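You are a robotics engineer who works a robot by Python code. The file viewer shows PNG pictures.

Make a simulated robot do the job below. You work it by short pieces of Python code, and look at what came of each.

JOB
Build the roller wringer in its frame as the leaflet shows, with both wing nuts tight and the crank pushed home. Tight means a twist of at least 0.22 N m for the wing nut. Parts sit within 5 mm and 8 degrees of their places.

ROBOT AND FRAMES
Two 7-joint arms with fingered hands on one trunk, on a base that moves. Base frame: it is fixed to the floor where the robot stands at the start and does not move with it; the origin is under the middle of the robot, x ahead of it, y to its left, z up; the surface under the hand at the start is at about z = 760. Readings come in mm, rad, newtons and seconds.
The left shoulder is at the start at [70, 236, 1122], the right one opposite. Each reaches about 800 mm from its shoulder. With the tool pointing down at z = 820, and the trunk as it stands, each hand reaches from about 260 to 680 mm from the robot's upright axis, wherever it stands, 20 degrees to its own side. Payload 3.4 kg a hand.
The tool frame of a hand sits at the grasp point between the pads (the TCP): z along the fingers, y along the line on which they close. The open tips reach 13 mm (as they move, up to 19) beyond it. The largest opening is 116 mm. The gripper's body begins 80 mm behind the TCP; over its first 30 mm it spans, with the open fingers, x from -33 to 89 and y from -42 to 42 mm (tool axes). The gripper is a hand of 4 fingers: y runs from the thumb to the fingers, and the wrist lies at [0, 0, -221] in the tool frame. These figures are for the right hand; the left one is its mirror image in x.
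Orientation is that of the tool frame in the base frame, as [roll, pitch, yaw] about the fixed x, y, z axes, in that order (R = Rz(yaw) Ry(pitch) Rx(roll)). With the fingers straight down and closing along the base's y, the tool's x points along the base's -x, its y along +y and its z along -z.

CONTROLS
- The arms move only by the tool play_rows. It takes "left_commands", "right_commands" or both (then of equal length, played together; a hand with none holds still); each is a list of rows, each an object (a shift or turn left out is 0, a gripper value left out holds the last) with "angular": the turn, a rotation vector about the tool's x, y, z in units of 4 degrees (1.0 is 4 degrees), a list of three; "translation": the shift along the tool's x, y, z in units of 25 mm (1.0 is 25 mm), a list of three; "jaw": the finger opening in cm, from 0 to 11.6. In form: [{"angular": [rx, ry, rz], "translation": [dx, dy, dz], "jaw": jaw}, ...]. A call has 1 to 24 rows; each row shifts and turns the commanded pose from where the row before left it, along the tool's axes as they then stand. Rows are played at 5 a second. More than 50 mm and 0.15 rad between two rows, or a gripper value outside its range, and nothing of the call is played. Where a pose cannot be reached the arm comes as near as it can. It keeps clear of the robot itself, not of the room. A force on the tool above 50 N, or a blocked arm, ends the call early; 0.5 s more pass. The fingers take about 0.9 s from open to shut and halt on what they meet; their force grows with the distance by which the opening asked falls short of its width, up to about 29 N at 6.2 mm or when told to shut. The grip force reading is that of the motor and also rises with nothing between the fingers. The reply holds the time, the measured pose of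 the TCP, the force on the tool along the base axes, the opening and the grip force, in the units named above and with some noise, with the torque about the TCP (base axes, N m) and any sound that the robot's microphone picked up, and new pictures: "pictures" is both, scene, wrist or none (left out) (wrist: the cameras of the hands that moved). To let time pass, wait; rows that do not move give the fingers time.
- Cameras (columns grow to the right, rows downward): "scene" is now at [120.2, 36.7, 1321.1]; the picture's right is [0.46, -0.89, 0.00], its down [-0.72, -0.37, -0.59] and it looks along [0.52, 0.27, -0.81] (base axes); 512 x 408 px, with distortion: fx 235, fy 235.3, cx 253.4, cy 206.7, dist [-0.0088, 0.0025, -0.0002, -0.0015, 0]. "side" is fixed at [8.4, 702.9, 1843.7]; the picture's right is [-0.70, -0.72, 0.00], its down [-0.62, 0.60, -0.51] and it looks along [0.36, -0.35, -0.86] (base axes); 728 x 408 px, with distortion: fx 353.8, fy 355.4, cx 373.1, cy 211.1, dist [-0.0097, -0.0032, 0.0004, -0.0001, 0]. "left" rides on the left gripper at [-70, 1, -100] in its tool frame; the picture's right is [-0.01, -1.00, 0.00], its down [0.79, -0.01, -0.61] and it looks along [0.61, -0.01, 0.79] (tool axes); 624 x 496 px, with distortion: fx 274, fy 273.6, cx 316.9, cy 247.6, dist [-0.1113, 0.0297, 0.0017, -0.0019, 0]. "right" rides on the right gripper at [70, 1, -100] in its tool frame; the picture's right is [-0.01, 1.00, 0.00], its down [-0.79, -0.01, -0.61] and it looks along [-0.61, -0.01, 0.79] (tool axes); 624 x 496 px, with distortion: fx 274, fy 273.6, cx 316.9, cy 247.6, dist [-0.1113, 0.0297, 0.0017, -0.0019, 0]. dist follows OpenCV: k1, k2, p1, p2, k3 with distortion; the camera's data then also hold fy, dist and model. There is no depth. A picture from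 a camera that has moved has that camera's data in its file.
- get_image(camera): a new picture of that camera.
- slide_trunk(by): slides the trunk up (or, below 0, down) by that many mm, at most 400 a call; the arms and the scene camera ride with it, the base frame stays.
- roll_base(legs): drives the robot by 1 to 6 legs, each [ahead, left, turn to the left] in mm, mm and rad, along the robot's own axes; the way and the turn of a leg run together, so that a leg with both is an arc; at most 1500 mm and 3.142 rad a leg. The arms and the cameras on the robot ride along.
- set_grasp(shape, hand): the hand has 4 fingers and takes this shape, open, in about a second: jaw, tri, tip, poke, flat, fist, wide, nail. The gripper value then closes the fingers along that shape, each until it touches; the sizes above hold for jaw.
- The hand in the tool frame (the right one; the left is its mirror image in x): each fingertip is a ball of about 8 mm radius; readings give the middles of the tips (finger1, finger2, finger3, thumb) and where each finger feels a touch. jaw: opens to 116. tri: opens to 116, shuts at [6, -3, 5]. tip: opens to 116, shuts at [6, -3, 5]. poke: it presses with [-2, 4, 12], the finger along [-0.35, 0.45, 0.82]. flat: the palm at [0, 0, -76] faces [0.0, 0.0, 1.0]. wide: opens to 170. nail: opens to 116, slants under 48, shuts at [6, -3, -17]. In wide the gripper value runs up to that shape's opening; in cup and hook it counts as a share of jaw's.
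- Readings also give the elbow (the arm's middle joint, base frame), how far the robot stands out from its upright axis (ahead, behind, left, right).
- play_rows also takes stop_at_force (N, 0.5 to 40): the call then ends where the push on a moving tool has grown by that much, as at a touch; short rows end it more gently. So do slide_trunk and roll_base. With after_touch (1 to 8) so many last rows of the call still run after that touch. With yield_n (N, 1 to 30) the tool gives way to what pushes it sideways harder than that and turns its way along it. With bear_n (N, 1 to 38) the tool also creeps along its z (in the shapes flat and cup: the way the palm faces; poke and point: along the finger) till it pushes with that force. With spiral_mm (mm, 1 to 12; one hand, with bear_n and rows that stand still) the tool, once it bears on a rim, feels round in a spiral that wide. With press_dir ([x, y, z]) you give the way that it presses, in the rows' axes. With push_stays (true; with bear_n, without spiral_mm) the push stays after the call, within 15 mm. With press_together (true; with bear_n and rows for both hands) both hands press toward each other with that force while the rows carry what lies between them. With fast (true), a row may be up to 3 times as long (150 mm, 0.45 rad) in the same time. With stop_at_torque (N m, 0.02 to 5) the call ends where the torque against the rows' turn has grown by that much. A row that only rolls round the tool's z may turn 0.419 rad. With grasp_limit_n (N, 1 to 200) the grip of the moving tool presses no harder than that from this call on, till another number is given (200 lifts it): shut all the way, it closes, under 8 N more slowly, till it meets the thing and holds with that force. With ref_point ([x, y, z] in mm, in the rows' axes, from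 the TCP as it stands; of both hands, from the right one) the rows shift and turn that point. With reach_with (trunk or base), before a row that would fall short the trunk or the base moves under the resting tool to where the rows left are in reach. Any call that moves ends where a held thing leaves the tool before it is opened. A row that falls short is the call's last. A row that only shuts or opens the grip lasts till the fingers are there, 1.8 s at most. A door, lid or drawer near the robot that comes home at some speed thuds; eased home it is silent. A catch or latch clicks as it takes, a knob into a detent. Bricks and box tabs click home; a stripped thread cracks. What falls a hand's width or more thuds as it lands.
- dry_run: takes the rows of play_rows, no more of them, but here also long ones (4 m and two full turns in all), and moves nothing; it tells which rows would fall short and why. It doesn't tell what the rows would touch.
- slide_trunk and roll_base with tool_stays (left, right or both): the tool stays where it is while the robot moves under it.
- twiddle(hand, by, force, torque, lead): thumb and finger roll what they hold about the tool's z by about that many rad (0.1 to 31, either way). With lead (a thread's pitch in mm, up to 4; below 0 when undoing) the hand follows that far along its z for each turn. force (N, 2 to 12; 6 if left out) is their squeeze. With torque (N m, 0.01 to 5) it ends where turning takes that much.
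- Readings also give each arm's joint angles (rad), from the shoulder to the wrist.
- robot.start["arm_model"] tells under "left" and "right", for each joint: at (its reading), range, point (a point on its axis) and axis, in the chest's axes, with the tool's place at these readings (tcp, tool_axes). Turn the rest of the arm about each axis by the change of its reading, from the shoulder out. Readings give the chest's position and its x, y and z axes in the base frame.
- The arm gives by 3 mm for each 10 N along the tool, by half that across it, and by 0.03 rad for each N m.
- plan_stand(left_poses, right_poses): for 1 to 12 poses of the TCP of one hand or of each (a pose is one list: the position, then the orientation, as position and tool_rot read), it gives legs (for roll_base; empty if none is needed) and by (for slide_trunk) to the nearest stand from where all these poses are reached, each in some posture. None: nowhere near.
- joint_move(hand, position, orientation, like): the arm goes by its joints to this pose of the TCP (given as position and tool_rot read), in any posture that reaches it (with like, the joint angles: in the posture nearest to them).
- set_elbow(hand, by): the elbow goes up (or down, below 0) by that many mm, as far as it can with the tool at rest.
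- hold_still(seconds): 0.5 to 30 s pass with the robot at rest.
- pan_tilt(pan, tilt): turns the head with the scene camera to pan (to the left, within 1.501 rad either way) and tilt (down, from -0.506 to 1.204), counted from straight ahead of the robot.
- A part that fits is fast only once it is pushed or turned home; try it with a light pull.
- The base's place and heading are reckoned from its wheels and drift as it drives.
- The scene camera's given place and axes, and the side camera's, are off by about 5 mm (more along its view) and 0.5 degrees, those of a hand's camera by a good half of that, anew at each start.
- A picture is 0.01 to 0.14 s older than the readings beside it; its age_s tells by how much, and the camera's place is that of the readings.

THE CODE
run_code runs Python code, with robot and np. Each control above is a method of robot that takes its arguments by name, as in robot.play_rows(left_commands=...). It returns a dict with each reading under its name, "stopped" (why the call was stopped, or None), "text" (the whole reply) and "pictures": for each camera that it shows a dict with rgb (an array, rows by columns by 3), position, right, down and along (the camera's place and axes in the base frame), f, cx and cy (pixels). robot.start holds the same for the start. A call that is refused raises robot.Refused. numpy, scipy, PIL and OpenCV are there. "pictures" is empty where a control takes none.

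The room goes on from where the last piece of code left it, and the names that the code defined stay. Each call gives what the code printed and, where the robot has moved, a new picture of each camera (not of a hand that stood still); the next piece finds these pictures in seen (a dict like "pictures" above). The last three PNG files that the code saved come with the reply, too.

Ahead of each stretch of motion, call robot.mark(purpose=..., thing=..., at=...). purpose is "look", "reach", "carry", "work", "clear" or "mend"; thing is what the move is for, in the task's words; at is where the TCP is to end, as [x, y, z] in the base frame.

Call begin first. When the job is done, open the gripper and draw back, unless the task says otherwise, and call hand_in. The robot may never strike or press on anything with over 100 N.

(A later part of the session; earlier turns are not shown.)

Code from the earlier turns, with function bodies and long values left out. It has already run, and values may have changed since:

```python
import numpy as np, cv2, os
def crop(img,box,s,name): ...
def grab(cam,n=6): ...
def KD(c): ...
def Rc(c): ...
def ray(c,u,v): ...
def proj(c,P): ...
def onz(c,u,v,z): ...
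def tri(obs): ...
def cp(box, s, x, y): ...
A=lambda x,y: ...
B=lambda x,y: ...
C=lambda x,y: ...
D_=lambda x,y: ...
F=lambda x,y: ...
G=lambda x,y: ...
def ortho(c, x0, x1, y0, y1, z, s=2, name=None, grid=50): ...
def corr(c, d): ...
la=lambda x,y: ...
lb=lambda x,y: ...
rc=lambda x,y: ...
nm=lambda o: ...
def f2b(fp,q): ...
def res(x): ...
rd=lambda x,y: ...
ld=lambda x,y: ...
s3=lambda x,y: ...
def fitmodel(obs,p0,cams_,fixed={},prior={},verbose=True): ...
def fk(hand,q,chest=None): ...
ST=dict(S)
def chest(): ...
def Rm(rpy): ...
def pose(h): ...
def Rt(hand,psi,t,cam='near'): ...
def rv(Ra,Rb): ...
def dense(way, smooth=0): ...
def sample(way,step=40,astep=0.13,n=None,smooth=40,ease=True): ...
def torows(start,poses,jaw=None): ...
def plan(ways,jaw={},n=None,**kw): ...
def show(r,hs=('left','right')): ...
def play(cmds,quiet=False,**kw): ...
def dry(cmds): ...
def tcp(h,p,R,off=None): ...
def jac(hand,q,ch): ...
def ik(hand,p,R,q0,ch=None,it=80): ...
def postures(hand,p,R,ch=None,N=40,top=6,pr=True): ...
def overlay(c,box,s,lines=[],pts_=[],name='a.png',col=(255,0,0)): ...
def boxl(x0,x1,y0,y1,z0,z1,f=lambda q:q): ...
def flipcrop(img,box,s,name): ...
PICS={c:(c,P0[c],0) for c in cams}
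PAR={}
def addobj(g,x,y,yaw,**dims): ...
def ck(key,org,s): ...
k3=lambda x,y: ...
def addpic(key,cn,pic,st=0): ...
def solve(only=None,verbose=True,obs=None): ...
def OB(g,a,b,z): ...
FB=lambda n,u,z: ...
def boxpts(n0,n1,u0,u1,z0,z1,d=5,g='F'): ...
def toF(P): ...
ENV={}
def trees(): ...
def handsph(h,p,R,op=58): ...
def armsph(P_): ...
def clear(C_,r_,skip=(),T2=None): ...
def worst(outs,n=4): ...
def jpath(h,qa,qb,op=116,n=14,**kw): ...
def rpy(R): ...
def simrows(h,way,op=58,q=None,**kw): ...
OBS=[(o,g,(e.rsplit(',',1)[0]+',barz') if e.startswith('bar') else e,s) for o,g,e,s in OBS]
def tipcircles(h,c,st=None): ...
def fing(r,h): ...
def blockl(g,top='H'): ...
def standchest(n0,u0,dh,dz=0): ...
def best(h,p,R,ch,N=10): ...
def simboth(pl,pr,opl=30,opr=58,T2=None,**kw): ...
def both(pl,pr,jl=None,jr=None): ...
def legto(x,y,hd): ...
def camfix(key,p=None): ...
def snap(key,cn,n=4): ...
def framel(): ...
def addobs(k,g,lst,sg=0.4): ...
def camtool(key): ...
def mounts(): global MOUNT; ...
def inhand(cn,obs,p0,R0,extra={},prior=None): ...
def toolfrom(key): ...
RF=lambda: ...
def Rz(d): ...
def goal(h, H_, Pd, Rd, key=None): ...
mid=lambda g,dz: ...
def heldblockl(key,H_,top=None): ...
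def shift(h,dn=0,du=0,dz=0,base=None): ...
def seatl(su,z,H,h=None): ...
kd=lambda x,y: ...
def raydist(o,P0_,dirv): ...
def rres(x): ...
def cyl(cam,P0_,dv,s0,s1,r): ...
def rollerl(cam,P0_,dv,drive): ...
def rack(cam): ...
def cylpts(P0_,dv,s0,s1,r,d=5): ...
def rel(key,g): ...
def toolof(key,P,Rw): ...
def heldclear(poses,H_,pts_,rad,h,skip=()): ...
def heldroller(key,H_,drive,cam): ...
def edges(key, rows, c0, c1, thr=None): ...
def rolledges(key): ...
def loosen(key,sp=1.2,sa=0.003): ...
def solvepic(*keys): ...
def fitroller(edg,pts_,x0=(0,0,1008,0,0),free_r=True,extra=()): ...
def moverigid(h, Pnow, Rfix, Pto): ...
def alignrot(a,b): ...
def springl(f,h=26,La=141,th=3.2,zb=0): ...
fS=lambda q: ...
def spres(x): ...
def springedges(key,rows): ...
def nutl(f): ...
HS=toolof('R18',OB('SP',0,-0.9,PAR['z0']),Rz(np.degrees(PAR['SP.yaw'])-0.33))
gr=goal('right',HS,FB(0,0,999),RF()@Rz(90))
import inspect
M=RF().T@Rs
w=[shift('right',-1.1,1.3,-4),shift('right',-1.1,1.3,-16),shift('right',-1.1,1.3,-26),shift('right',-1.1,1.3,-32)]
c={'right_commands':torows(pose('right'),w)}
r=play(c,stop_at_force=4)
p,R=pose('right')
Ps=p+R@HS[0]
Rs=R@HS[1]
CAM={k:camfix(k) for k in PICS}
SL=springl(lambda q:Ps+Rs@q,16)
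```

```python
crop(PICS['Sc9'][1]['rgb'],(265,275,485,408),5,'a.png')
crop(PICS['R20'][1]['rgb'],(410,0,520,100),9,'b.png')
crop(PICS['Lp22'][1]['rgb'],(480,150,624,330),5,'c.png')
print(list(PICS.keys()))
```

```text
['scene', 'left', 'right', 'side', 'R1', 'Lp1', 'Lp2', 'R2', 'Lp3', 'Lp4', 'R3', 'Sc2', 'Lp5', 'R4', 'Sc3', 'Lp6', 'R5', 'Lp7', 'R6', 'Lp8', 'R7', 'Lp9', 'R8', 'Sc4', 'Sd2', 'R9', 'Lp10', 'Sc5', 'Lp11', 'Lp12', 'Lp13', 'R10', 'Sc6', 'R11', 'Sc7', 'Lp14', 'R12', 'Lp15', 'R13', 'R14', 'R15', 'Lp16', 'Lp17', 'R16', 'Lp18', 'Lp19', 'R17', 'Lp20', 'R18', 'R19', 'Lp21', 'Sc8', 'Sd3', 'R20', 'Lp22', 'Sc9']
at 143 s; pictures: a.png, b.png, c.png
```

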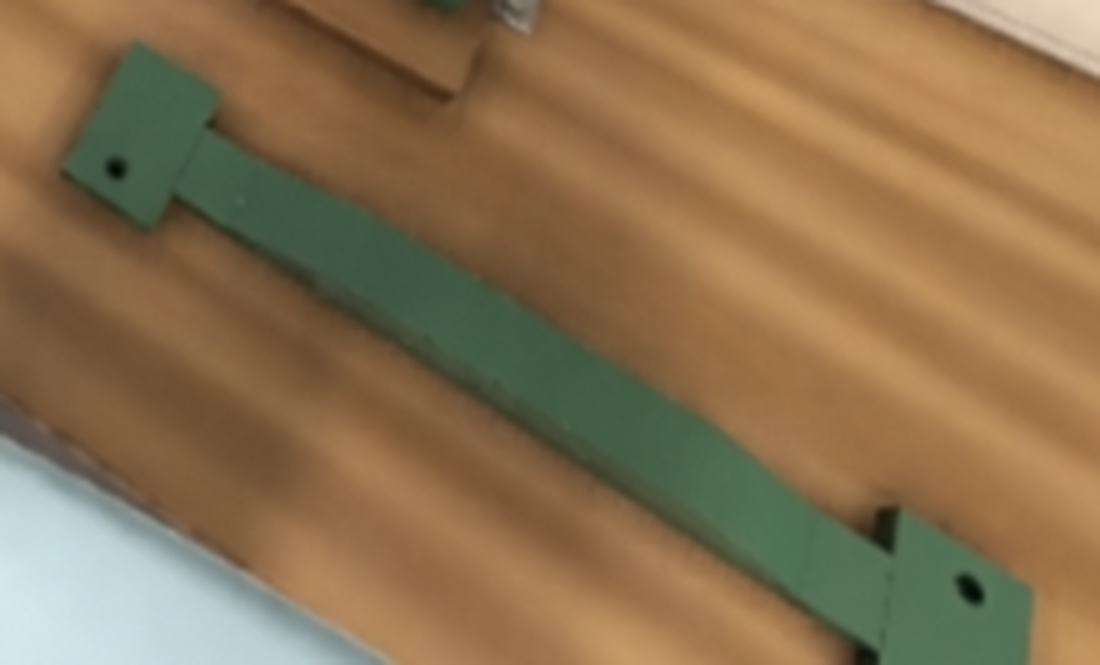

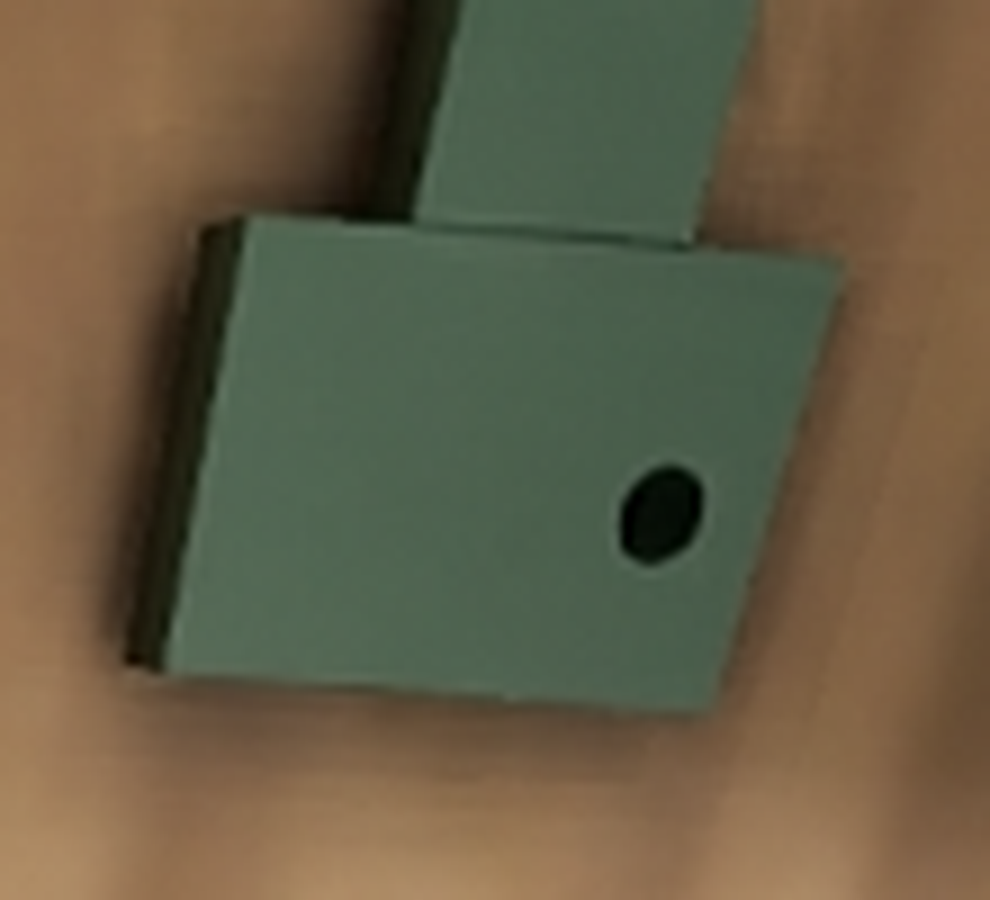

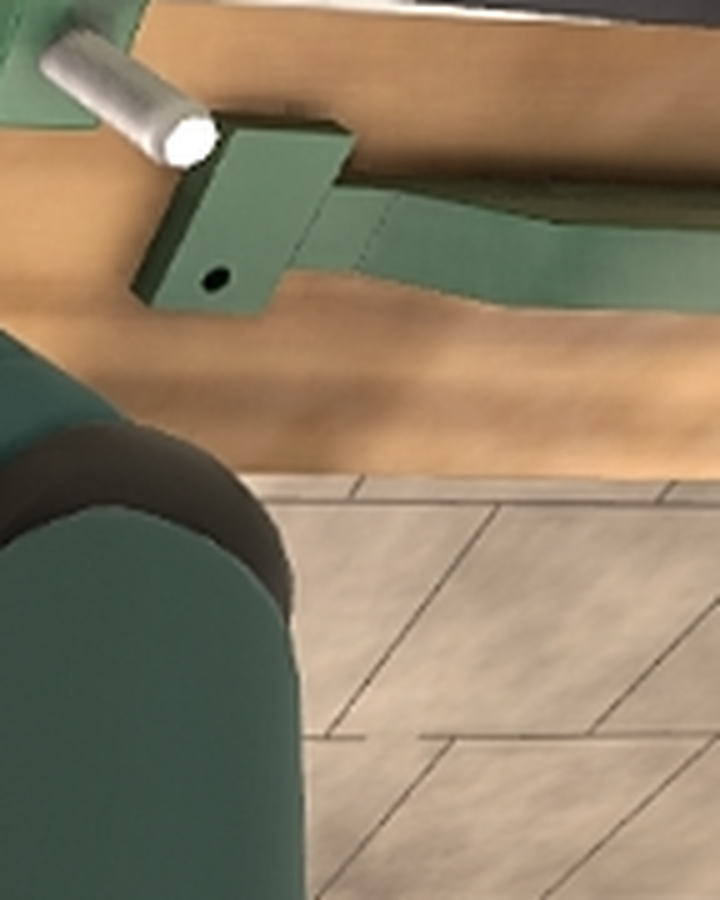

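```python
addobj('BAR',363.4,99.1,0.22)
PAR.update(Bw=33,Bi=143,Bo=187,Bz=773.7,bw=15,Bh1=120,Bh2=80,Bzh=790)
addobs(ck('Sc9',(265,275),5),'BAR',[((137,40),'(Bw,Bo,Bz)'),((219,92),'(Bw,Bi,Bz)'),((150,228),'(-Bw,Bi,Bz)'),((63,169),'(-Bw,Bo,Bz)'),((116,168),'(-ns,U,Bz)'),((899,507),'(Bw,-Bi,Bz)'),((1034,591),'(Bw,-Bo,Bz)'),((970,588),'(ns,-U,Bz)')],0.5)
addobs(ck('Sc9',(265,275),5),'BAR',[((370,210),'(bw,Bh2,Bzh)'),((720,428),'(bw,-Bh2,Bzh)')],1.0)
addobs(ck('R20',(410,0),9),'BAR',[((248,215),'(Bw,Bi,Bz)'),((846,262),'(-Bw,Bi,Bz)'),((716,712),'(-Bw,Bo,Bz)'),((164,673),'(Bw,Bo,Bz)'),((661,514),'(-ns,U,Bz)'),((415,222),'(bw,Bi,Bz)'),((692,240),'(-bw,Bi,Bz)'),((125,660),'(Bw,Bo,z0)')],0.5)
addobs(ck('Lp22',(480,150),5),'BAR',[((232,128),'(Bw,Bo,Bz)'),((356,137),'(Bw,Bi,Bz)'),((152,308),'(-Bw,Bo,Bz)'),((265,313),'(-Bw,Bi,Bz)'),((216,279),'(-ns,U,Bz)'),((399,194),'(bw,Bh1,Bz)'),((357,271),'(-bw,Bh1,Bz)'),((552,224),'(bw,Bh2,Bzh)'),((497,304),'(-bw,Bh2,Bzh)')],0.5)
for k in ('Sc9','R20','Lp22'): loosen(k)
ob=[o for o in OBS if o[1]=='BAR']
solve(only=['BAR.','Bw','Bi','Bo','Bz','bw','Bh1','Bh2','Bzh','Sc9~','R20~','Lp22~'],obs=ob)
for k in ('Sc9','R20','Lp22'): print(k,[round(PAR[f'{k}~{i}'],3) for i in range(6)])
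def barl(f):
    Bw,Bi,Bo,Bz,bw,Bh1,Bh2,Bzh,z0,ns,U=[PAR[k] for k in 'Bw Bi Bo Bz bw Bh1 Bh2 Bzh z0 ns U'.split()]; L=[]
    g=lambda q:f(np.array([q[0],q[1],q[2]-z0]))
    for su in(-1,1):
        L+=boxl(-Bw,Bw,su*Bi,su*Bo,z0,Bz,g)
        for z in (Bz,): L.append([g((-su*ns+4.7*np.cos(a),su*U+4.7*np.sin(a),z)) for a in np.linspace(0,2*np.pi,17)])
    for sn in(-1,1):
        L.append([g((sn*bw,y,z)) for y,z in [(-Bi,z0),(-Bi,Bz),(-Bh1,Bz),(-Bh2,Bzh),(Bh2,Bzh),(Bh1,Bz),(Bi,Bz),(Bi,z0),(-Bi,z0)]])
    return L
CAM={k:camfix(k) for k in PICS}
BL=barl(lambda q:OB('BAR',q[0],q[1],q[2]+PAR['z0']))
overlay(CAM['Sc9'],(265,275,485,408),5,BL,name='a.png')
overlay(CAM['R6'],(235,255,385,405),6,BL,name='b.png')
overlay(CAM['Sd3'],(375,150,465,255),9,BL,name='c.png')
print(toF(OB('BAR',0,0,770)))
```

```text
{'BAR.x': 363.4, 'BAR.y': 98.5, 'BAR.yaw': 0.216, 'Bw': 33.5, 'Bi': 140.0, 'Bo': 184.3, 'Bz': 774.7, 'bw': 15.3, 'Bh1': 112.7, 'Bh2': 70.4, 'Bzh': 792.6}
scene [-2.    1.92  3.13] [ 0.22 -0.28 -0.23]
left [0.58 0.36 2.71] [-0.33 -0.05 -0.03]
right [ 1.42 -0.77 -3.13] [ 0.13  0.17 -0.1 ]
side [ 0.97 -3.18  0.74] [ 0.03  0.23 -0.19]
Sc9 rms 0.43 []
R20 rms 0.31 []
Lp22 rms 0.35 []
Traceback (most recent call last):
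  File "code77", line 10, in <module>
    for k in ('Sc9','R20','Lp22'): print(k,[round(PAR[f'{k}~{i}'],3) for i in range(6)])
                                                  ~~~^^^^^^^^^^^^
KeyError: 'Sc9~0'
at 143 s; pictures: none, as the robot has not moved
```

```python
def barl(f):
    Bw,Bi,Bo,Bz,bw,Bh1,Bh2,Bzh,z0,ns,U=[PAR[k] for k in 'Bw Bi Bo Bz bw Bh1 Bh2 Bzh z0 ns U'.split()]; L=[]
    g=lambda q:f(np.array([q[0],q[1],q[2]-z0]))
    for su in(-1,1):
        L+=boxl(-Bw,Bw,su*Bi,su*Bo,z0,Bz,g)
        for z in (Bz,): L.append([g((-su*ns+4.7*np.cos(a),su*U+4.7*np.sin(a),z)) for a in np.linspace(0,2*np.pi,17)])
    for sn in(-1,1):
        L.append([g((sn*bw,y,z)) for y,z in [(-Bi,z0),(-Bi,Bz),(-Bh1,Bz),(-Bh2,Bzh),(Bh2,Bzh),(Bh1,Bz),(Bi,Bz),(Bi,z0),(-Bi,z0)]])
    return L
CAM={k:camfix(k) for k in PICS}
BL=barl(lambda q:OB('BAR',q[0],q[1],q[2]+PAR['z0']))
overlay(CAM['Sc9'],(265,275,485,408),5,BL,name='a.png')
overlay(CAM['R6'],(235,255,385,405),6,BL,name='b.png')
overlay(CAM['Sd3'],(375,150,465,255),9,BL,name='c.png')
print(toF(OB('BAR',0,0,770)))
```

```text
[-154.32 -239.28  770.  ]
at 143 s; pictures: a.png, b.png, c.png
```

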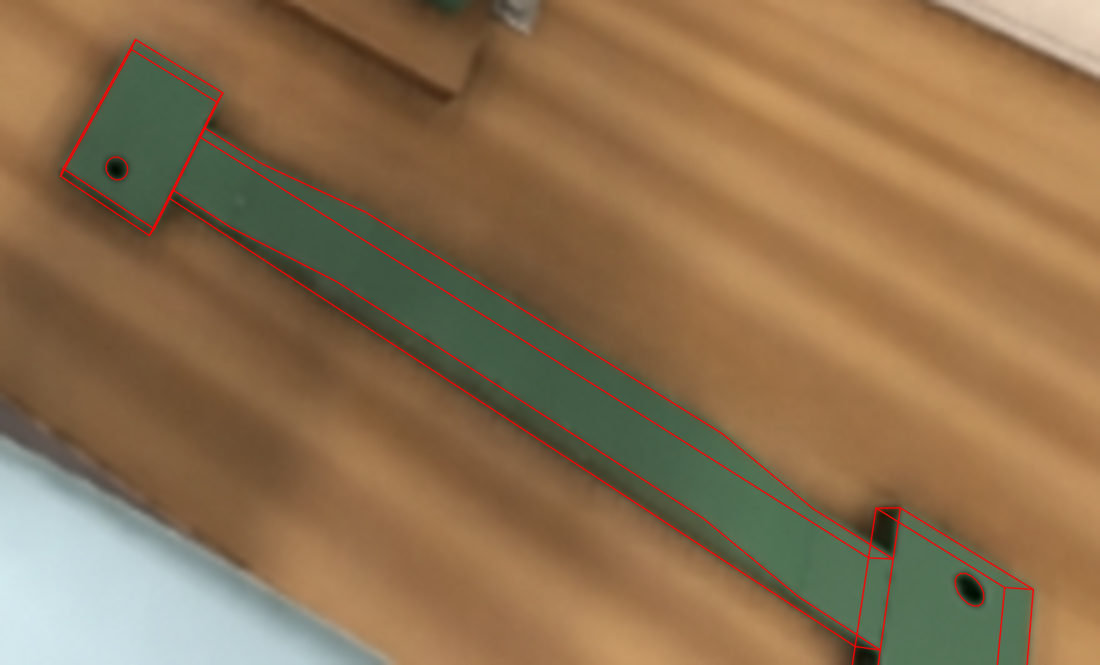

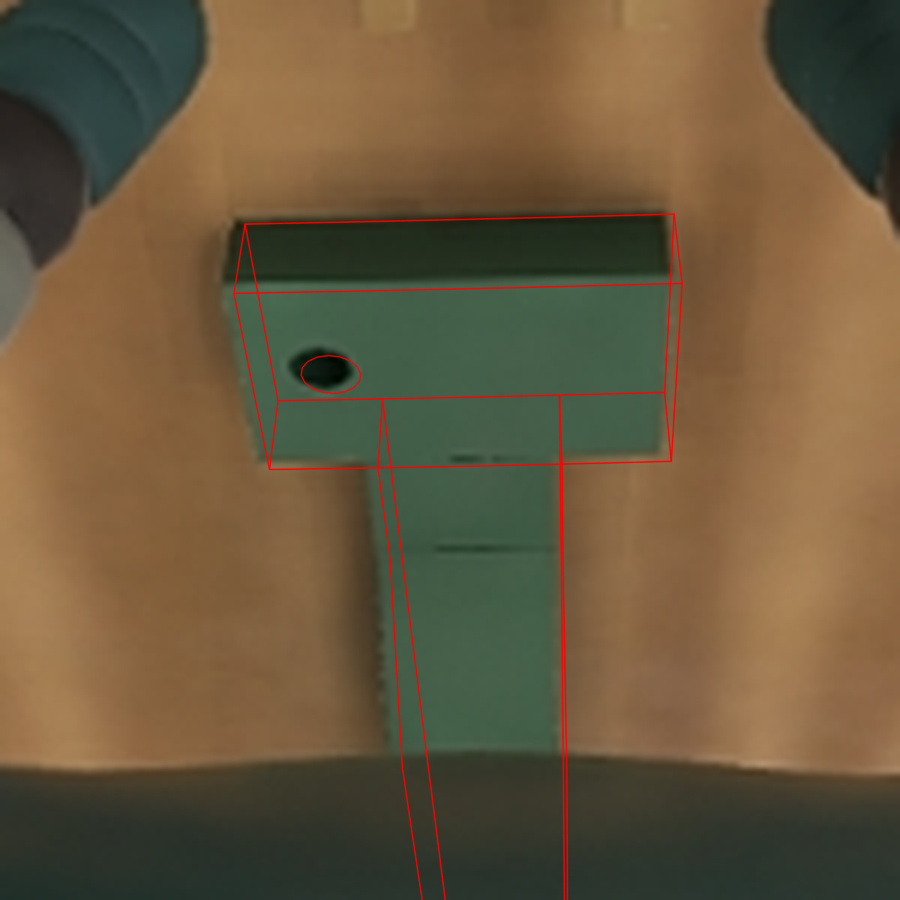

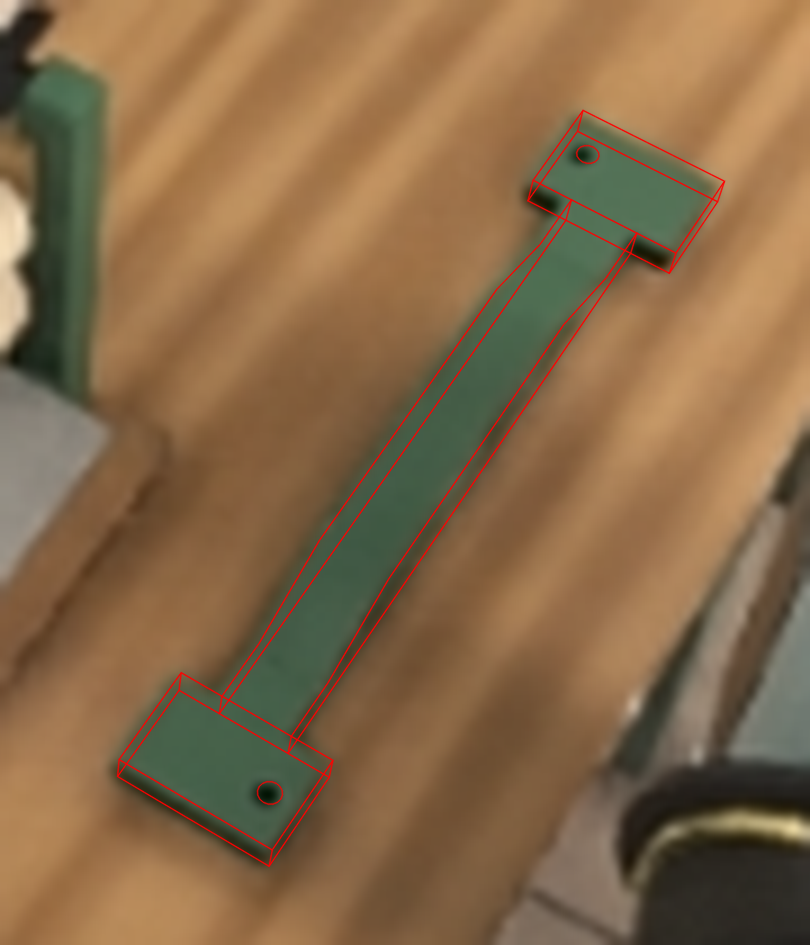

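```python
ENV['spring']=np.array([FB(n_,u_,969.6+3.2+16*max(0,1-(u_/141)**2)) for n_ in (-13,-7,0,7,13) for u_ in np.arange(-150,151,5)])
ENV['bar']=np.r_[boxpts(-15.3,15.3,-100,100,761,792.6,g='BAR'),boxpts(-33.5,33.5,-184,-140,761,774.7,g='BAR'),boxpts(-33.5,33.5,140,184,761,774.7,g='BAR'),boxpts(-15.3,15.3,-140,140,761,776,g='BAR')]
trees()
yb=np.degrees(PAR['BAR.yaw']); Rb=Rt('right',yb+90,0)
print(rpy(Rb), ST['right_tool_rot'])
p,R=pose('right')
PB=OB('BAR',0,0,785.5)
pre=OB('BAR',0,14,825)
way=[(p+[0,0,45],R),(FB(-110,-110,1010),Rb),(OB('BAR',0,50,900),Rb),(pre,Rb)]
simrows('right',way+[(PB,Rb)],op=56)
pr=sample([(p,R)]+way+[(PB,Rb)],step=45,smooth=30)
ch=np.array(ST['chest position'])
sh=ch+np.array(ST['chest axes']).T@np.array([70,-236,1.3]) if False else FB(-345,-359,1122)
print([round(np.linalg.norm(P_+[0,0,221]-sh)) for P_,_ in pr])
rr=dry({'right_commands':torows((p,R),pr)})
```

```text
[3.141592653589793, 0.0, -1.35504059269829] [3.142, -0.001, -1.338]
right sim: ikerr 0.000 [('table', 12), ('bar', 12), ('spring', 18), ('postR', 38), ('ro2', 46)] q [ 1.72  0.77 -2.19  2.46 -1.92  1.17  1.81] elbow [ 461. -160. 1136.]
[509, 485, 444, 403, 362, 327, 296, 268, 250, 245, 248, 253]
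12 rows; every row is in reach
right fingertips at the last pose, as now bent (base frame): [[349.0, 77.0, 781.0], [342.0, 115.0, 781.0], [378.0, 122.0, 781.0], [386.0, 85.0, 781.0]]
at 143 s; pictures: scene, side
```

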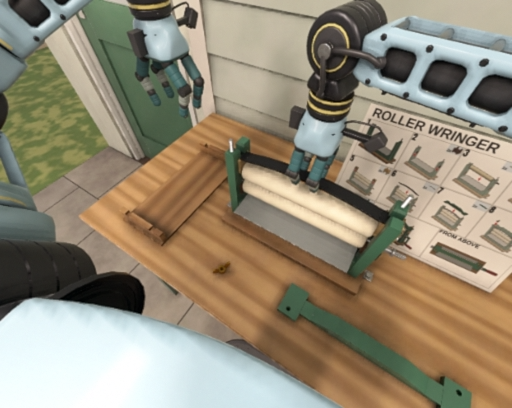

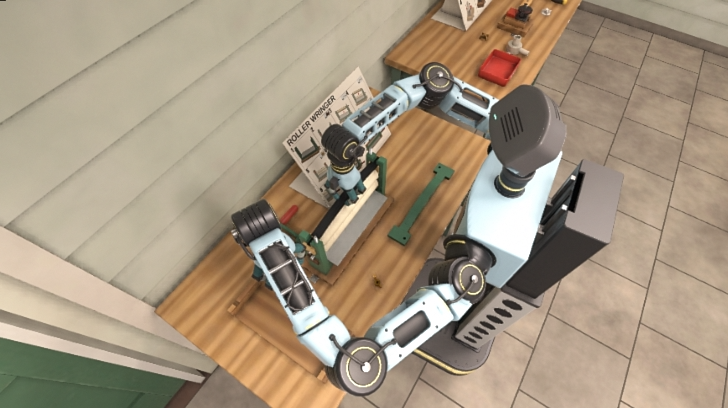

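```python
p,R=pose('right')
p1=shift('right',0.8,0.3,-1.8)
r=play({'right_commands':torows((p,R),[p1])},quiet=True); print(r['right_force'])
robot.mark(purpose='clear',thing='leaf spring',at=(p+[0,0,45]).round().tolist())
r=robot.play_rows(right_commands=[{'jaw':5.2}]); ST.update(r)
p,R=pose('right')
pre=OB('BAR',0,16,818)
robot.mark(purpose='reach',thing='top bar',at=PB.round().tolist())
way=[(p+[0,0,48],R),(FB(-110,-100,1010),Rb),(OB('BAR',0,60,895),Rb),(pre,Rb)]
pr=sample([(p,R)]+way,step=42,smooth=30)
r=play({'right_commands':torows((p,R),pr,56)})
snap('R21','right',3); snap('Lp23','left',3); snap('Sc10','scene',3)
CAM={k:camfix(k) for k in PICS}
SL=springl(lambda q:FB(q[1],-q[0],969.6+q[2]),16)
overlay(CAM['R21'],(150,0,480,420),2.4,BL,name='a.png')
overlay(CAM['Lp23'],(400,20,600,200),5,SL,name='b.png')
overlay(CAM['Sc10'],(210,120,430,260),5,SL,name='c.png')
```

```text
[-0.3, -0.6, 0.6]
t 147.6 stopped: None
right p [361.2, 114.6, 814.5] rpy [-179.9    0.   -77.5] F [0.2, 0.5, 0.0] M [0.02, -0.03, 0.02] open 55.6 g 0.1
   q [1.778, 0.745, -2.11, 2.477, -1.801, 1.206, 1.831] elbow [461.7, -149.8, 1151.2]
  > right joints allow a turn about the tool's z of: [1.222, -4.887]
at 148 s; pictures: scene, right, side, a.png, b.png, c.png
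```

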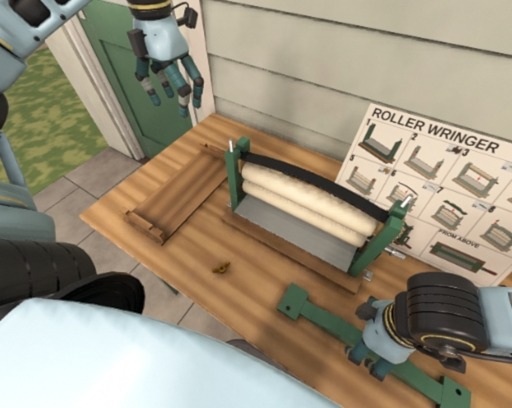

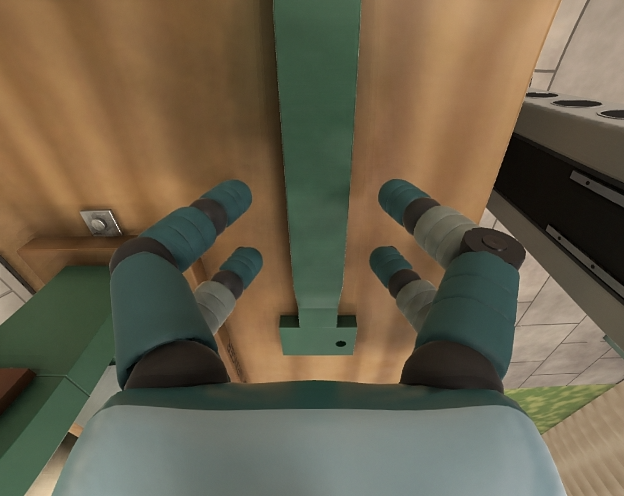

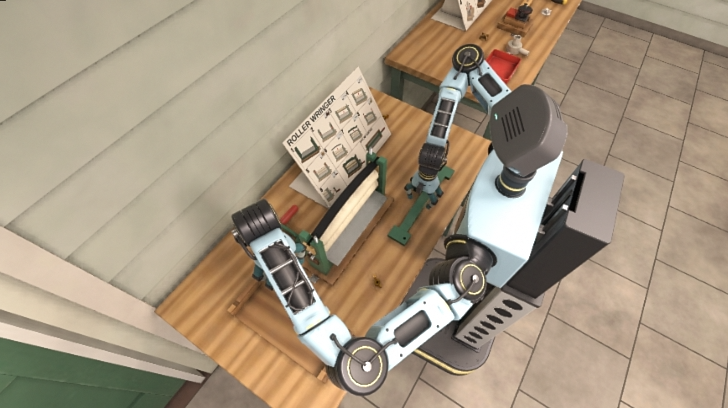

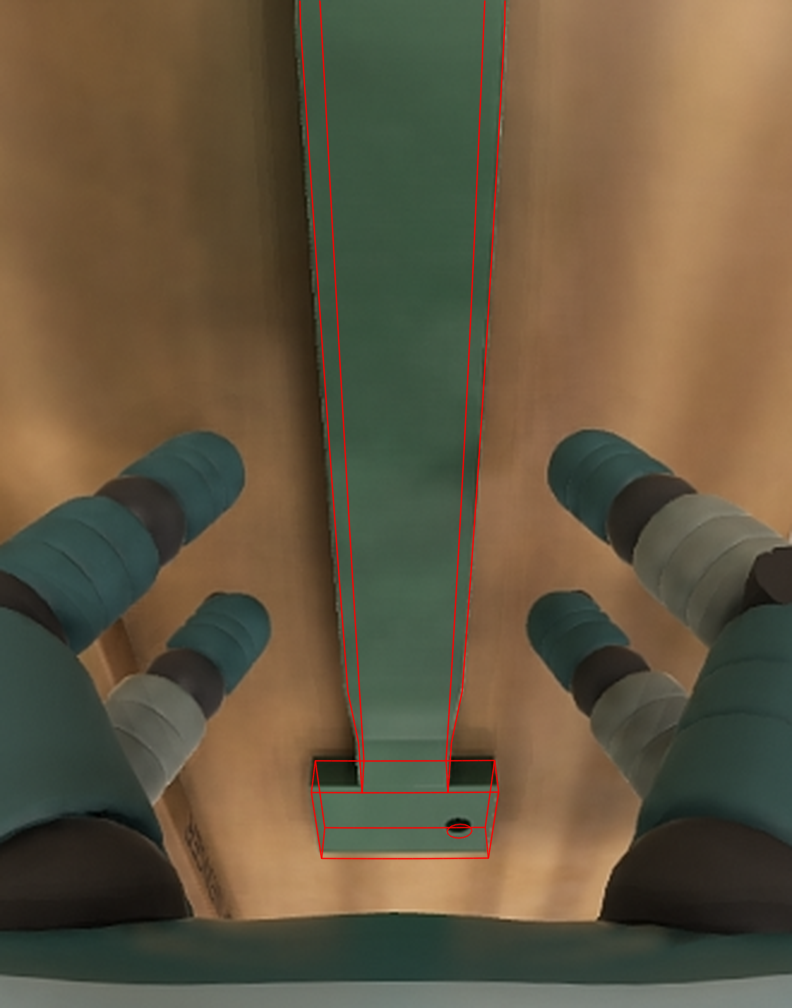

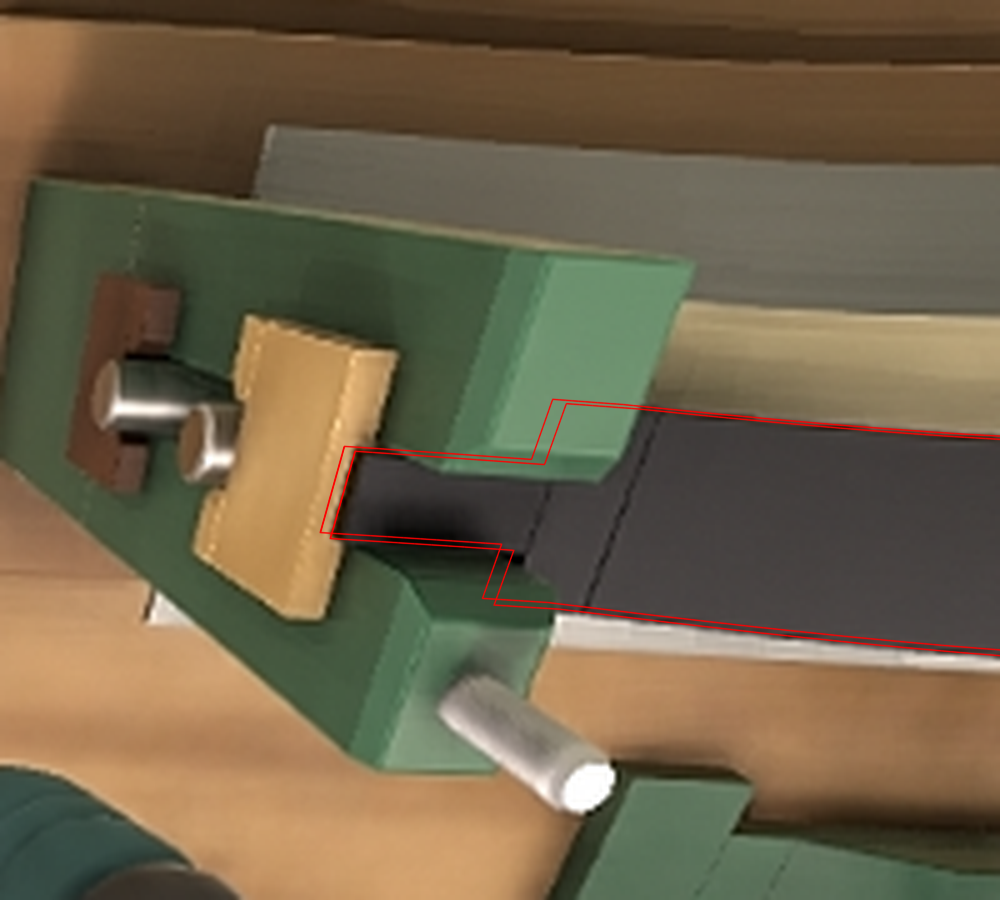

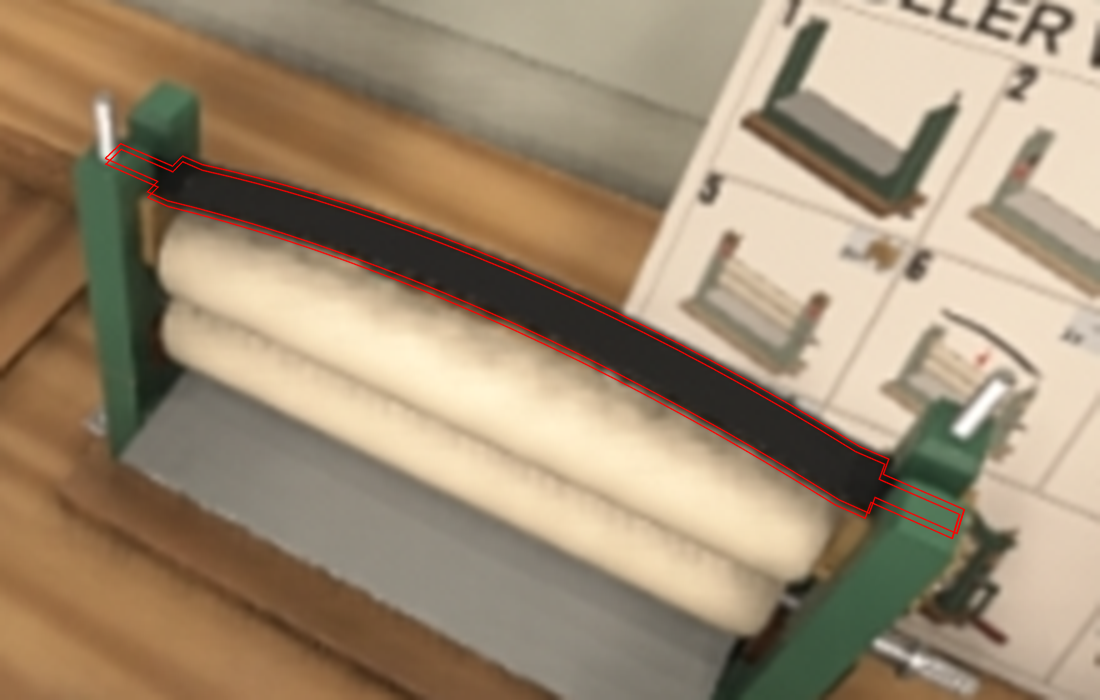

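```python
tgt=OB('BAR',-0.5,1.0,785.0)
p,R=pose('right')
pr=sample([(p,R),(tgt,Rb)],step=18)
r=play({'right_commands':torows((p,R),pr,[52,48,46,46][:len(pr)])},stop_at_force=8)
r=robot.play_rows(right_commands=[{'jaw':0}],grasp_limit_n=200); ST.update(r); show(r,['right'])
snap('R22','right',3)
CAM={k:camfix(k) for k in PICS}
overlay(CAM['R22'],(250,300,380,400),8,BL,name='a.png')
```

```text
t 150.2 stopped: None
right p [363.5, 99.9, 783.2] rpy [-179.9    0.   -77.5] F [0.7, -0.1, 0.4] M [0.01, 0.02, 0.01] open 46.2 g 0.0
   q [1.737, 0.768, -2.208, 2.463, -1.923, 1.155, 1.827] elbow [461.2, -160.5, 1136.5]
  > right joints allow a turn about the tool's z of: [1.222, -4.887]
t 151.5 stopped: None
right p [364.4, 100.6, 782.7] rpy [-179.9    0.   -77.5] F [0.2, 0.1, -0.2] M [0.05, 0.08, 0.05] open 27.1 g 28.5
   q [1.735, 0.768, -2.208, 2.461, -1.923, 1.154, 1.824] elbow [461.2, -160.5, 1136.5]
  > left_mean force: [-0.05, 0.04, -0.1]
  > right_mean force: [-0.13, -0.11, 0.18]
  > right_touch: [[18.8, 15.6, 4.7], [-19.0, 16.3, 4.3], [-18.7, -15.4, 4.3], [19.4, -16.1, 3.5]]
  > right joints allow a turn about the tool's z of: [1.222, -4.887]
at 152 s; pictures: scene, right, side, a.png
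```

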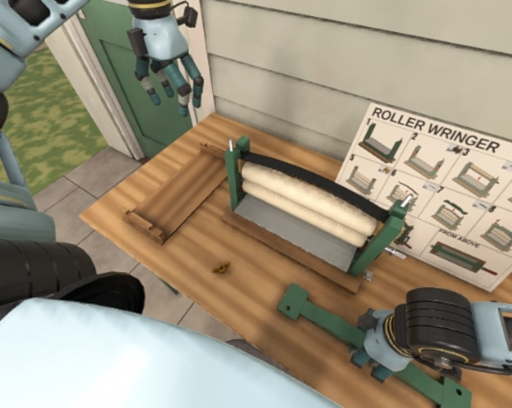

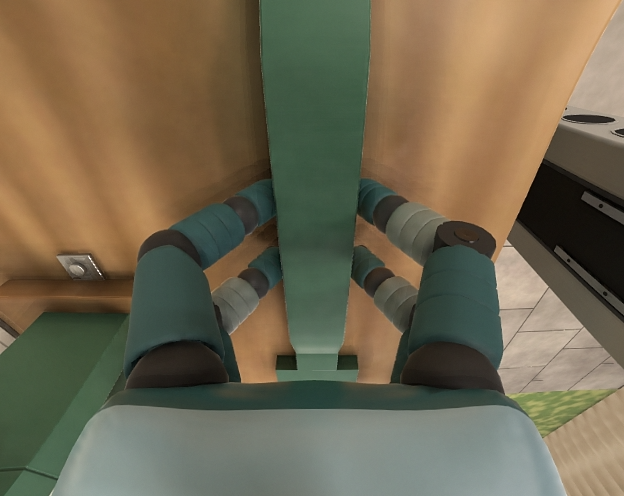

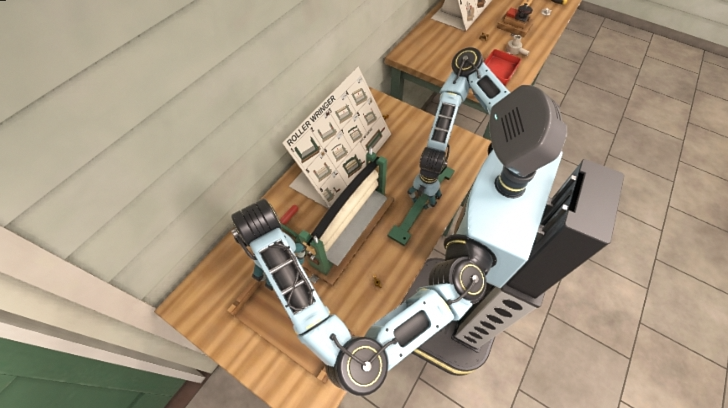

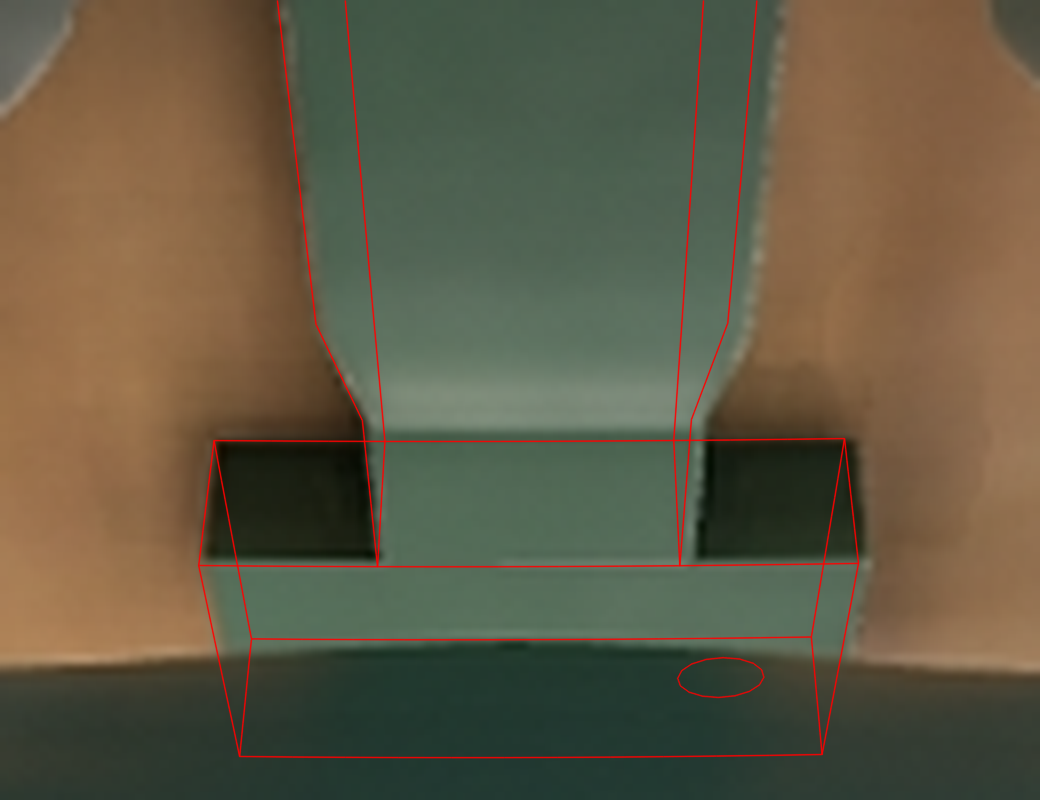

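```python
def baredges(key,rows):
    rgb=PICS[key][1]['rgb'].astype(np.float32); out=[]
    for r_ in rows:
        g=(rgb[r_-2:r_+3,:,0]-rgb[r_-2:r_+3,:,1]).mean(0)
        e=[]
        for sg in(-1,1):
            x=316; b=g[306:326].mean()
            while g[x]<b+18 and 240<x<390: x+=sg
            o=g[x+3*sg]; mid=(b+o)/2
            x2=x-3*sg
            while g[x2]<mid: x2+=sg
            e.append(x2-sg+sg*(mid-g[x2-sg])/(g[x2]-g[x2-sg]))
        out.append((r_,e[0],e[1]))
    return out
m=MOUNT['right']
for r_,a,b in baredges('R22',[70,100,130,160,225,235,300,315,330]):
    A=onz(m,np.array([a,r_]),-10.3) if True else None; B=onz(m,np.array([b,r_]),-10.3)
    print(r_,round(a,1),round(b,1),((A+B)/2).round(2),round(B[1]-A[1],2))
k=ck('R22',(250,300),8)
for xy,z in [((203,560),8),((866,558),8),((215,441),22.2),((856,440),22.2)]:
    print(onz(m,np.array(k(*xy)[1:]),z))
print(toolof('R22',OB('BAR',0,0,PAR['z0']),Rz(yb)))
```

```text
Traceback (most recent call last):
  File "code83", line 17, in <module>
    A=onz(m,np.array([a,r_]),-10.3) if True else None; B=onz(m,np.array([b,r_]),-10.3)
      ~~~^^^^^^^^^^^^^^^^^^^^^^^^^^
TypeError: onz() missing 1 required positional argument: 'z'
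at 152 s; pictures: none, as the robot has not moved
```

```python
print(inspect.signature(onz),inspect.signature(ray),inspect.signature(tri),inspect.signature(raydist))
for r_,a,b in baredges('R22',[70,100,130,160,225,235,300,315,330]):
    A=onz(m,a,r_,-10.3); B=onz(m,b,r_,-10.3)
    print(r_,round(a,1),round(b,1),((A+B)/2).round(2),round(B[1]-A[1],2))
k=ck('R22',(250,300),8)
for xy,z in [((203,560),8),((866,558),8),((215,441),22.2),((856,440),22.2)]:
    print(onz(m,*k(*xy)[1:],z))
print(toolof('R22',OB('BAR',0,0,PAR['z0']),Rz(yb)))
```

```text
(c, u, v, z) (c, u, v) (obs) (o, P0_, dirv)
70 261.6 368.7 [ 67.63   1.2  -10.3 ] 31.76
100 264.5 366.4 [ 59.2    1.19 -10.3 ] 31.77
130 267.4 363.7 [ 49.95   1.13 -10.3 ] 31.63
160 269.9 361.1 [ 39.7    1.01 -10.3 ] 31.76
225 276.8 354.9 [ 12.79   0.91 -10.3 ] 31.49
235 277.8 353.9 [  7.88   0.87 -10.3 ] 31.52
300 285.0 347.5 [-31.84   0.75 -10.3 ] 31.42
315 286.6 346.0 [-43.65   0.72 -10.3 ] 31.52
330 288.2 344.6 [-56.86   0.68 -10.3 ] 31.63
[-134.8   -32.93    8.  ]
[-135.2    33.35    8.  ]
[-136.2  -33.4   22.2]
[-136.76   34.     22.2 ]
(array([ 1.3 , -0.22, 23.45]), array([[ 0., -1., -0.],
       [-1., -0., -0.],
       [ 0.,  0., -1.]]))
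at 152 s; pictures: none, as the robot has not moved
```

```python
yb_=np.array([-1,-0.0040,0]); yb_/=np.linalg.norm(yb_); zb_=np.array([0,0,-1.]); HB=(np.array([2.0,0.85,23.3]),np.stack([np.cross(yb_,zb_),yb_,zb_],1))
gr=goal('right',HB,FB(-0.5,1.0,1027),RF())
p,R=pose('right')
way=[(p+RF()@np.array([0,8,32]),R),(FB(-140,-140,920),gr[1]),(FB(-112,-40,1062),gr[1]),(gr[0]+[0,0,14],gr[1]),gr]
pr=sample([(p,R)]+way,step=32,smooth=28)
pts_=np.array([(a,b,7) for a in(-26,0,26) for b in(-177,-160,-147,147,160,177)]+[(0,b,12) for b in range(-130,131,20)],float); rad=np.r_[np.full(18,9.),np.full(14,18.)]
ENV.pop('bar',None); trees()
heldclear(pr[1:],HB,pts_,rad,'right',skip=('table',))
simboth([pose('left')]*len(pr),pr,54,30,skip=('table',))
print([round(np.linalg.norm(P_+[0,0,221]-sh)) for P_,_ in pr])
c={'right_commands':torows((p,R),pr)}
rr=dry(c)
```

```text
held [('postL', 5), ('postR', 5), ('spring', 32), ('plate', 52)] to own arm 146
ikerr [0. 0.] arms apart 172 
 L [('postL', 84), ('LB', 109), ('spring', 128), ('ro2', 143)] [ 2.04  1.23 -1.61  1.68  1.78 -1.96  1.97] 
 R [('spring', 50), ('plate', 59), ('postR', 60), ('LB', 75)] [ 1.99 -0.1  -1.62  1.11 -1.15  1.68  1.3 ]
[252, 250, 258, 270, 284, 301, 320, 341, 364, 387, 412, 442, 468, 494, 519, 522]
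16 rows; every row is in reach
right fingertips at the last pose, as now bent (base frame): [[443.0, 345.0, 1047.0], [435.0, 382.0, 1048.0], [475.0, 391.0, 1049.0], [483.0, 354.0, 1048.0]]
at 152 s; pictures: scene, side
```

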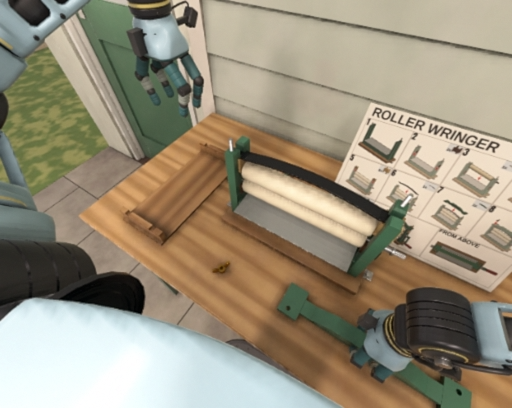

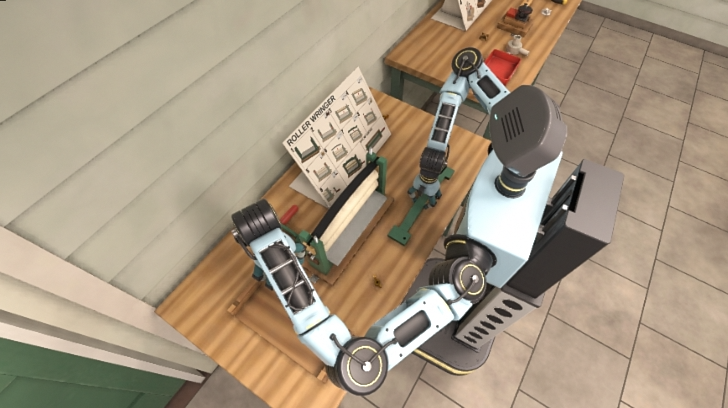

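```python
robot.mark(purpose='carry',thing='top bar',at=gr[0].round().tolist())
r=play({'right_commands':c['right_commands'][:2]})
W_=-r['right_force'][2]; print('weight',W_)
if not r['stopped'] and r['right_opening']>24 and len(r.get('right_touch',[]))>=3 and abs(np.array(r['right_moment'])).max()<0.25:
    p,R=pose('right')
    gr=goal('right',HB,FB(-0.5,1.0,1027+0.3*max(W_,0)),RF())
    way=[(FB(-140,-140,920),gr[1]),(FB(-112,-40,1066),gr[1]),(gr[0]+[0,0,14],gr[1]),gr]
    pr=sample([(p,R)]+way,step=32,smooth=28)
    r=play({'right_commands':torows((p,R),pr)})
    snap('R23','right',4); snap('Lp24','left',4); snap('Sc11','scene',6); snap('Sd4','side',4)
    CAM={k:camfix(k) for k in PICS}
    p,R=pose('right'); Pb=p+R@HB[0]; Rb_=R@HB[1]; print(toF(Pb))
    BL=barl(lambda q:Pb+Rb_@q)
    overlay(CAM['R23'],(250,300,380,400),8,BL,name='a.png')
    overlay(CAM['Lp24'],(424,30,624,270),4,BL+framel(),name='b.png')
    overlay(CAM['Sc11'],(210,110,440,250),5,BL,name='c.png')
```

```text
t 152.5 stopped: None
right p [361.3, 117.6, 826.6] rpy [179.9   0.1 -77.6] F [0.2, -0.1, -7.3] M [0.01, 0.0, 0.0] open 27.1 g 29.1
   q [1.808, 0.738, -2.073, 2.482, -1.738, 1.223, 1.824] elbow [459.9, -148.7, 1154.6]
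  > right_touch: [[18.1, 16.8, 5.1], [-19.1, 16.2, 5.2], [-19.2, -16.0, 3.3], [18.7, -15.3, 4.7]]
  > right joints allow a turn about the tool's z of: [1.222, -4.712]
weight 7.3
t 156.7 stopped: None
right p [457.8, 372.5, 1054.1] rpy [-180.     0.3  -76.6] F [-0.5, -0.4, -6.8] M [0.02, -0.01, 0.02] open 27.1 g 29.2
   q [1.998, -0.086, -1.6, 1.138, -1.157, 1.681, 1.319] elbow [422.1, 68.4, 1232.4]
  > right_touch: [[19.2, 16.2, 4.9], [-18.9, 16.3, 5.5], [-19.3, -16.5, 3.5], [18.8, -15.7, 4.6]]
  > right joints allow a turn about the tool's z of: [1.745, -4.363]
[  -1.09    4.28 1030.79]
at 157 s; pictures: scene, right, side, a.png, b.png, c.png
```

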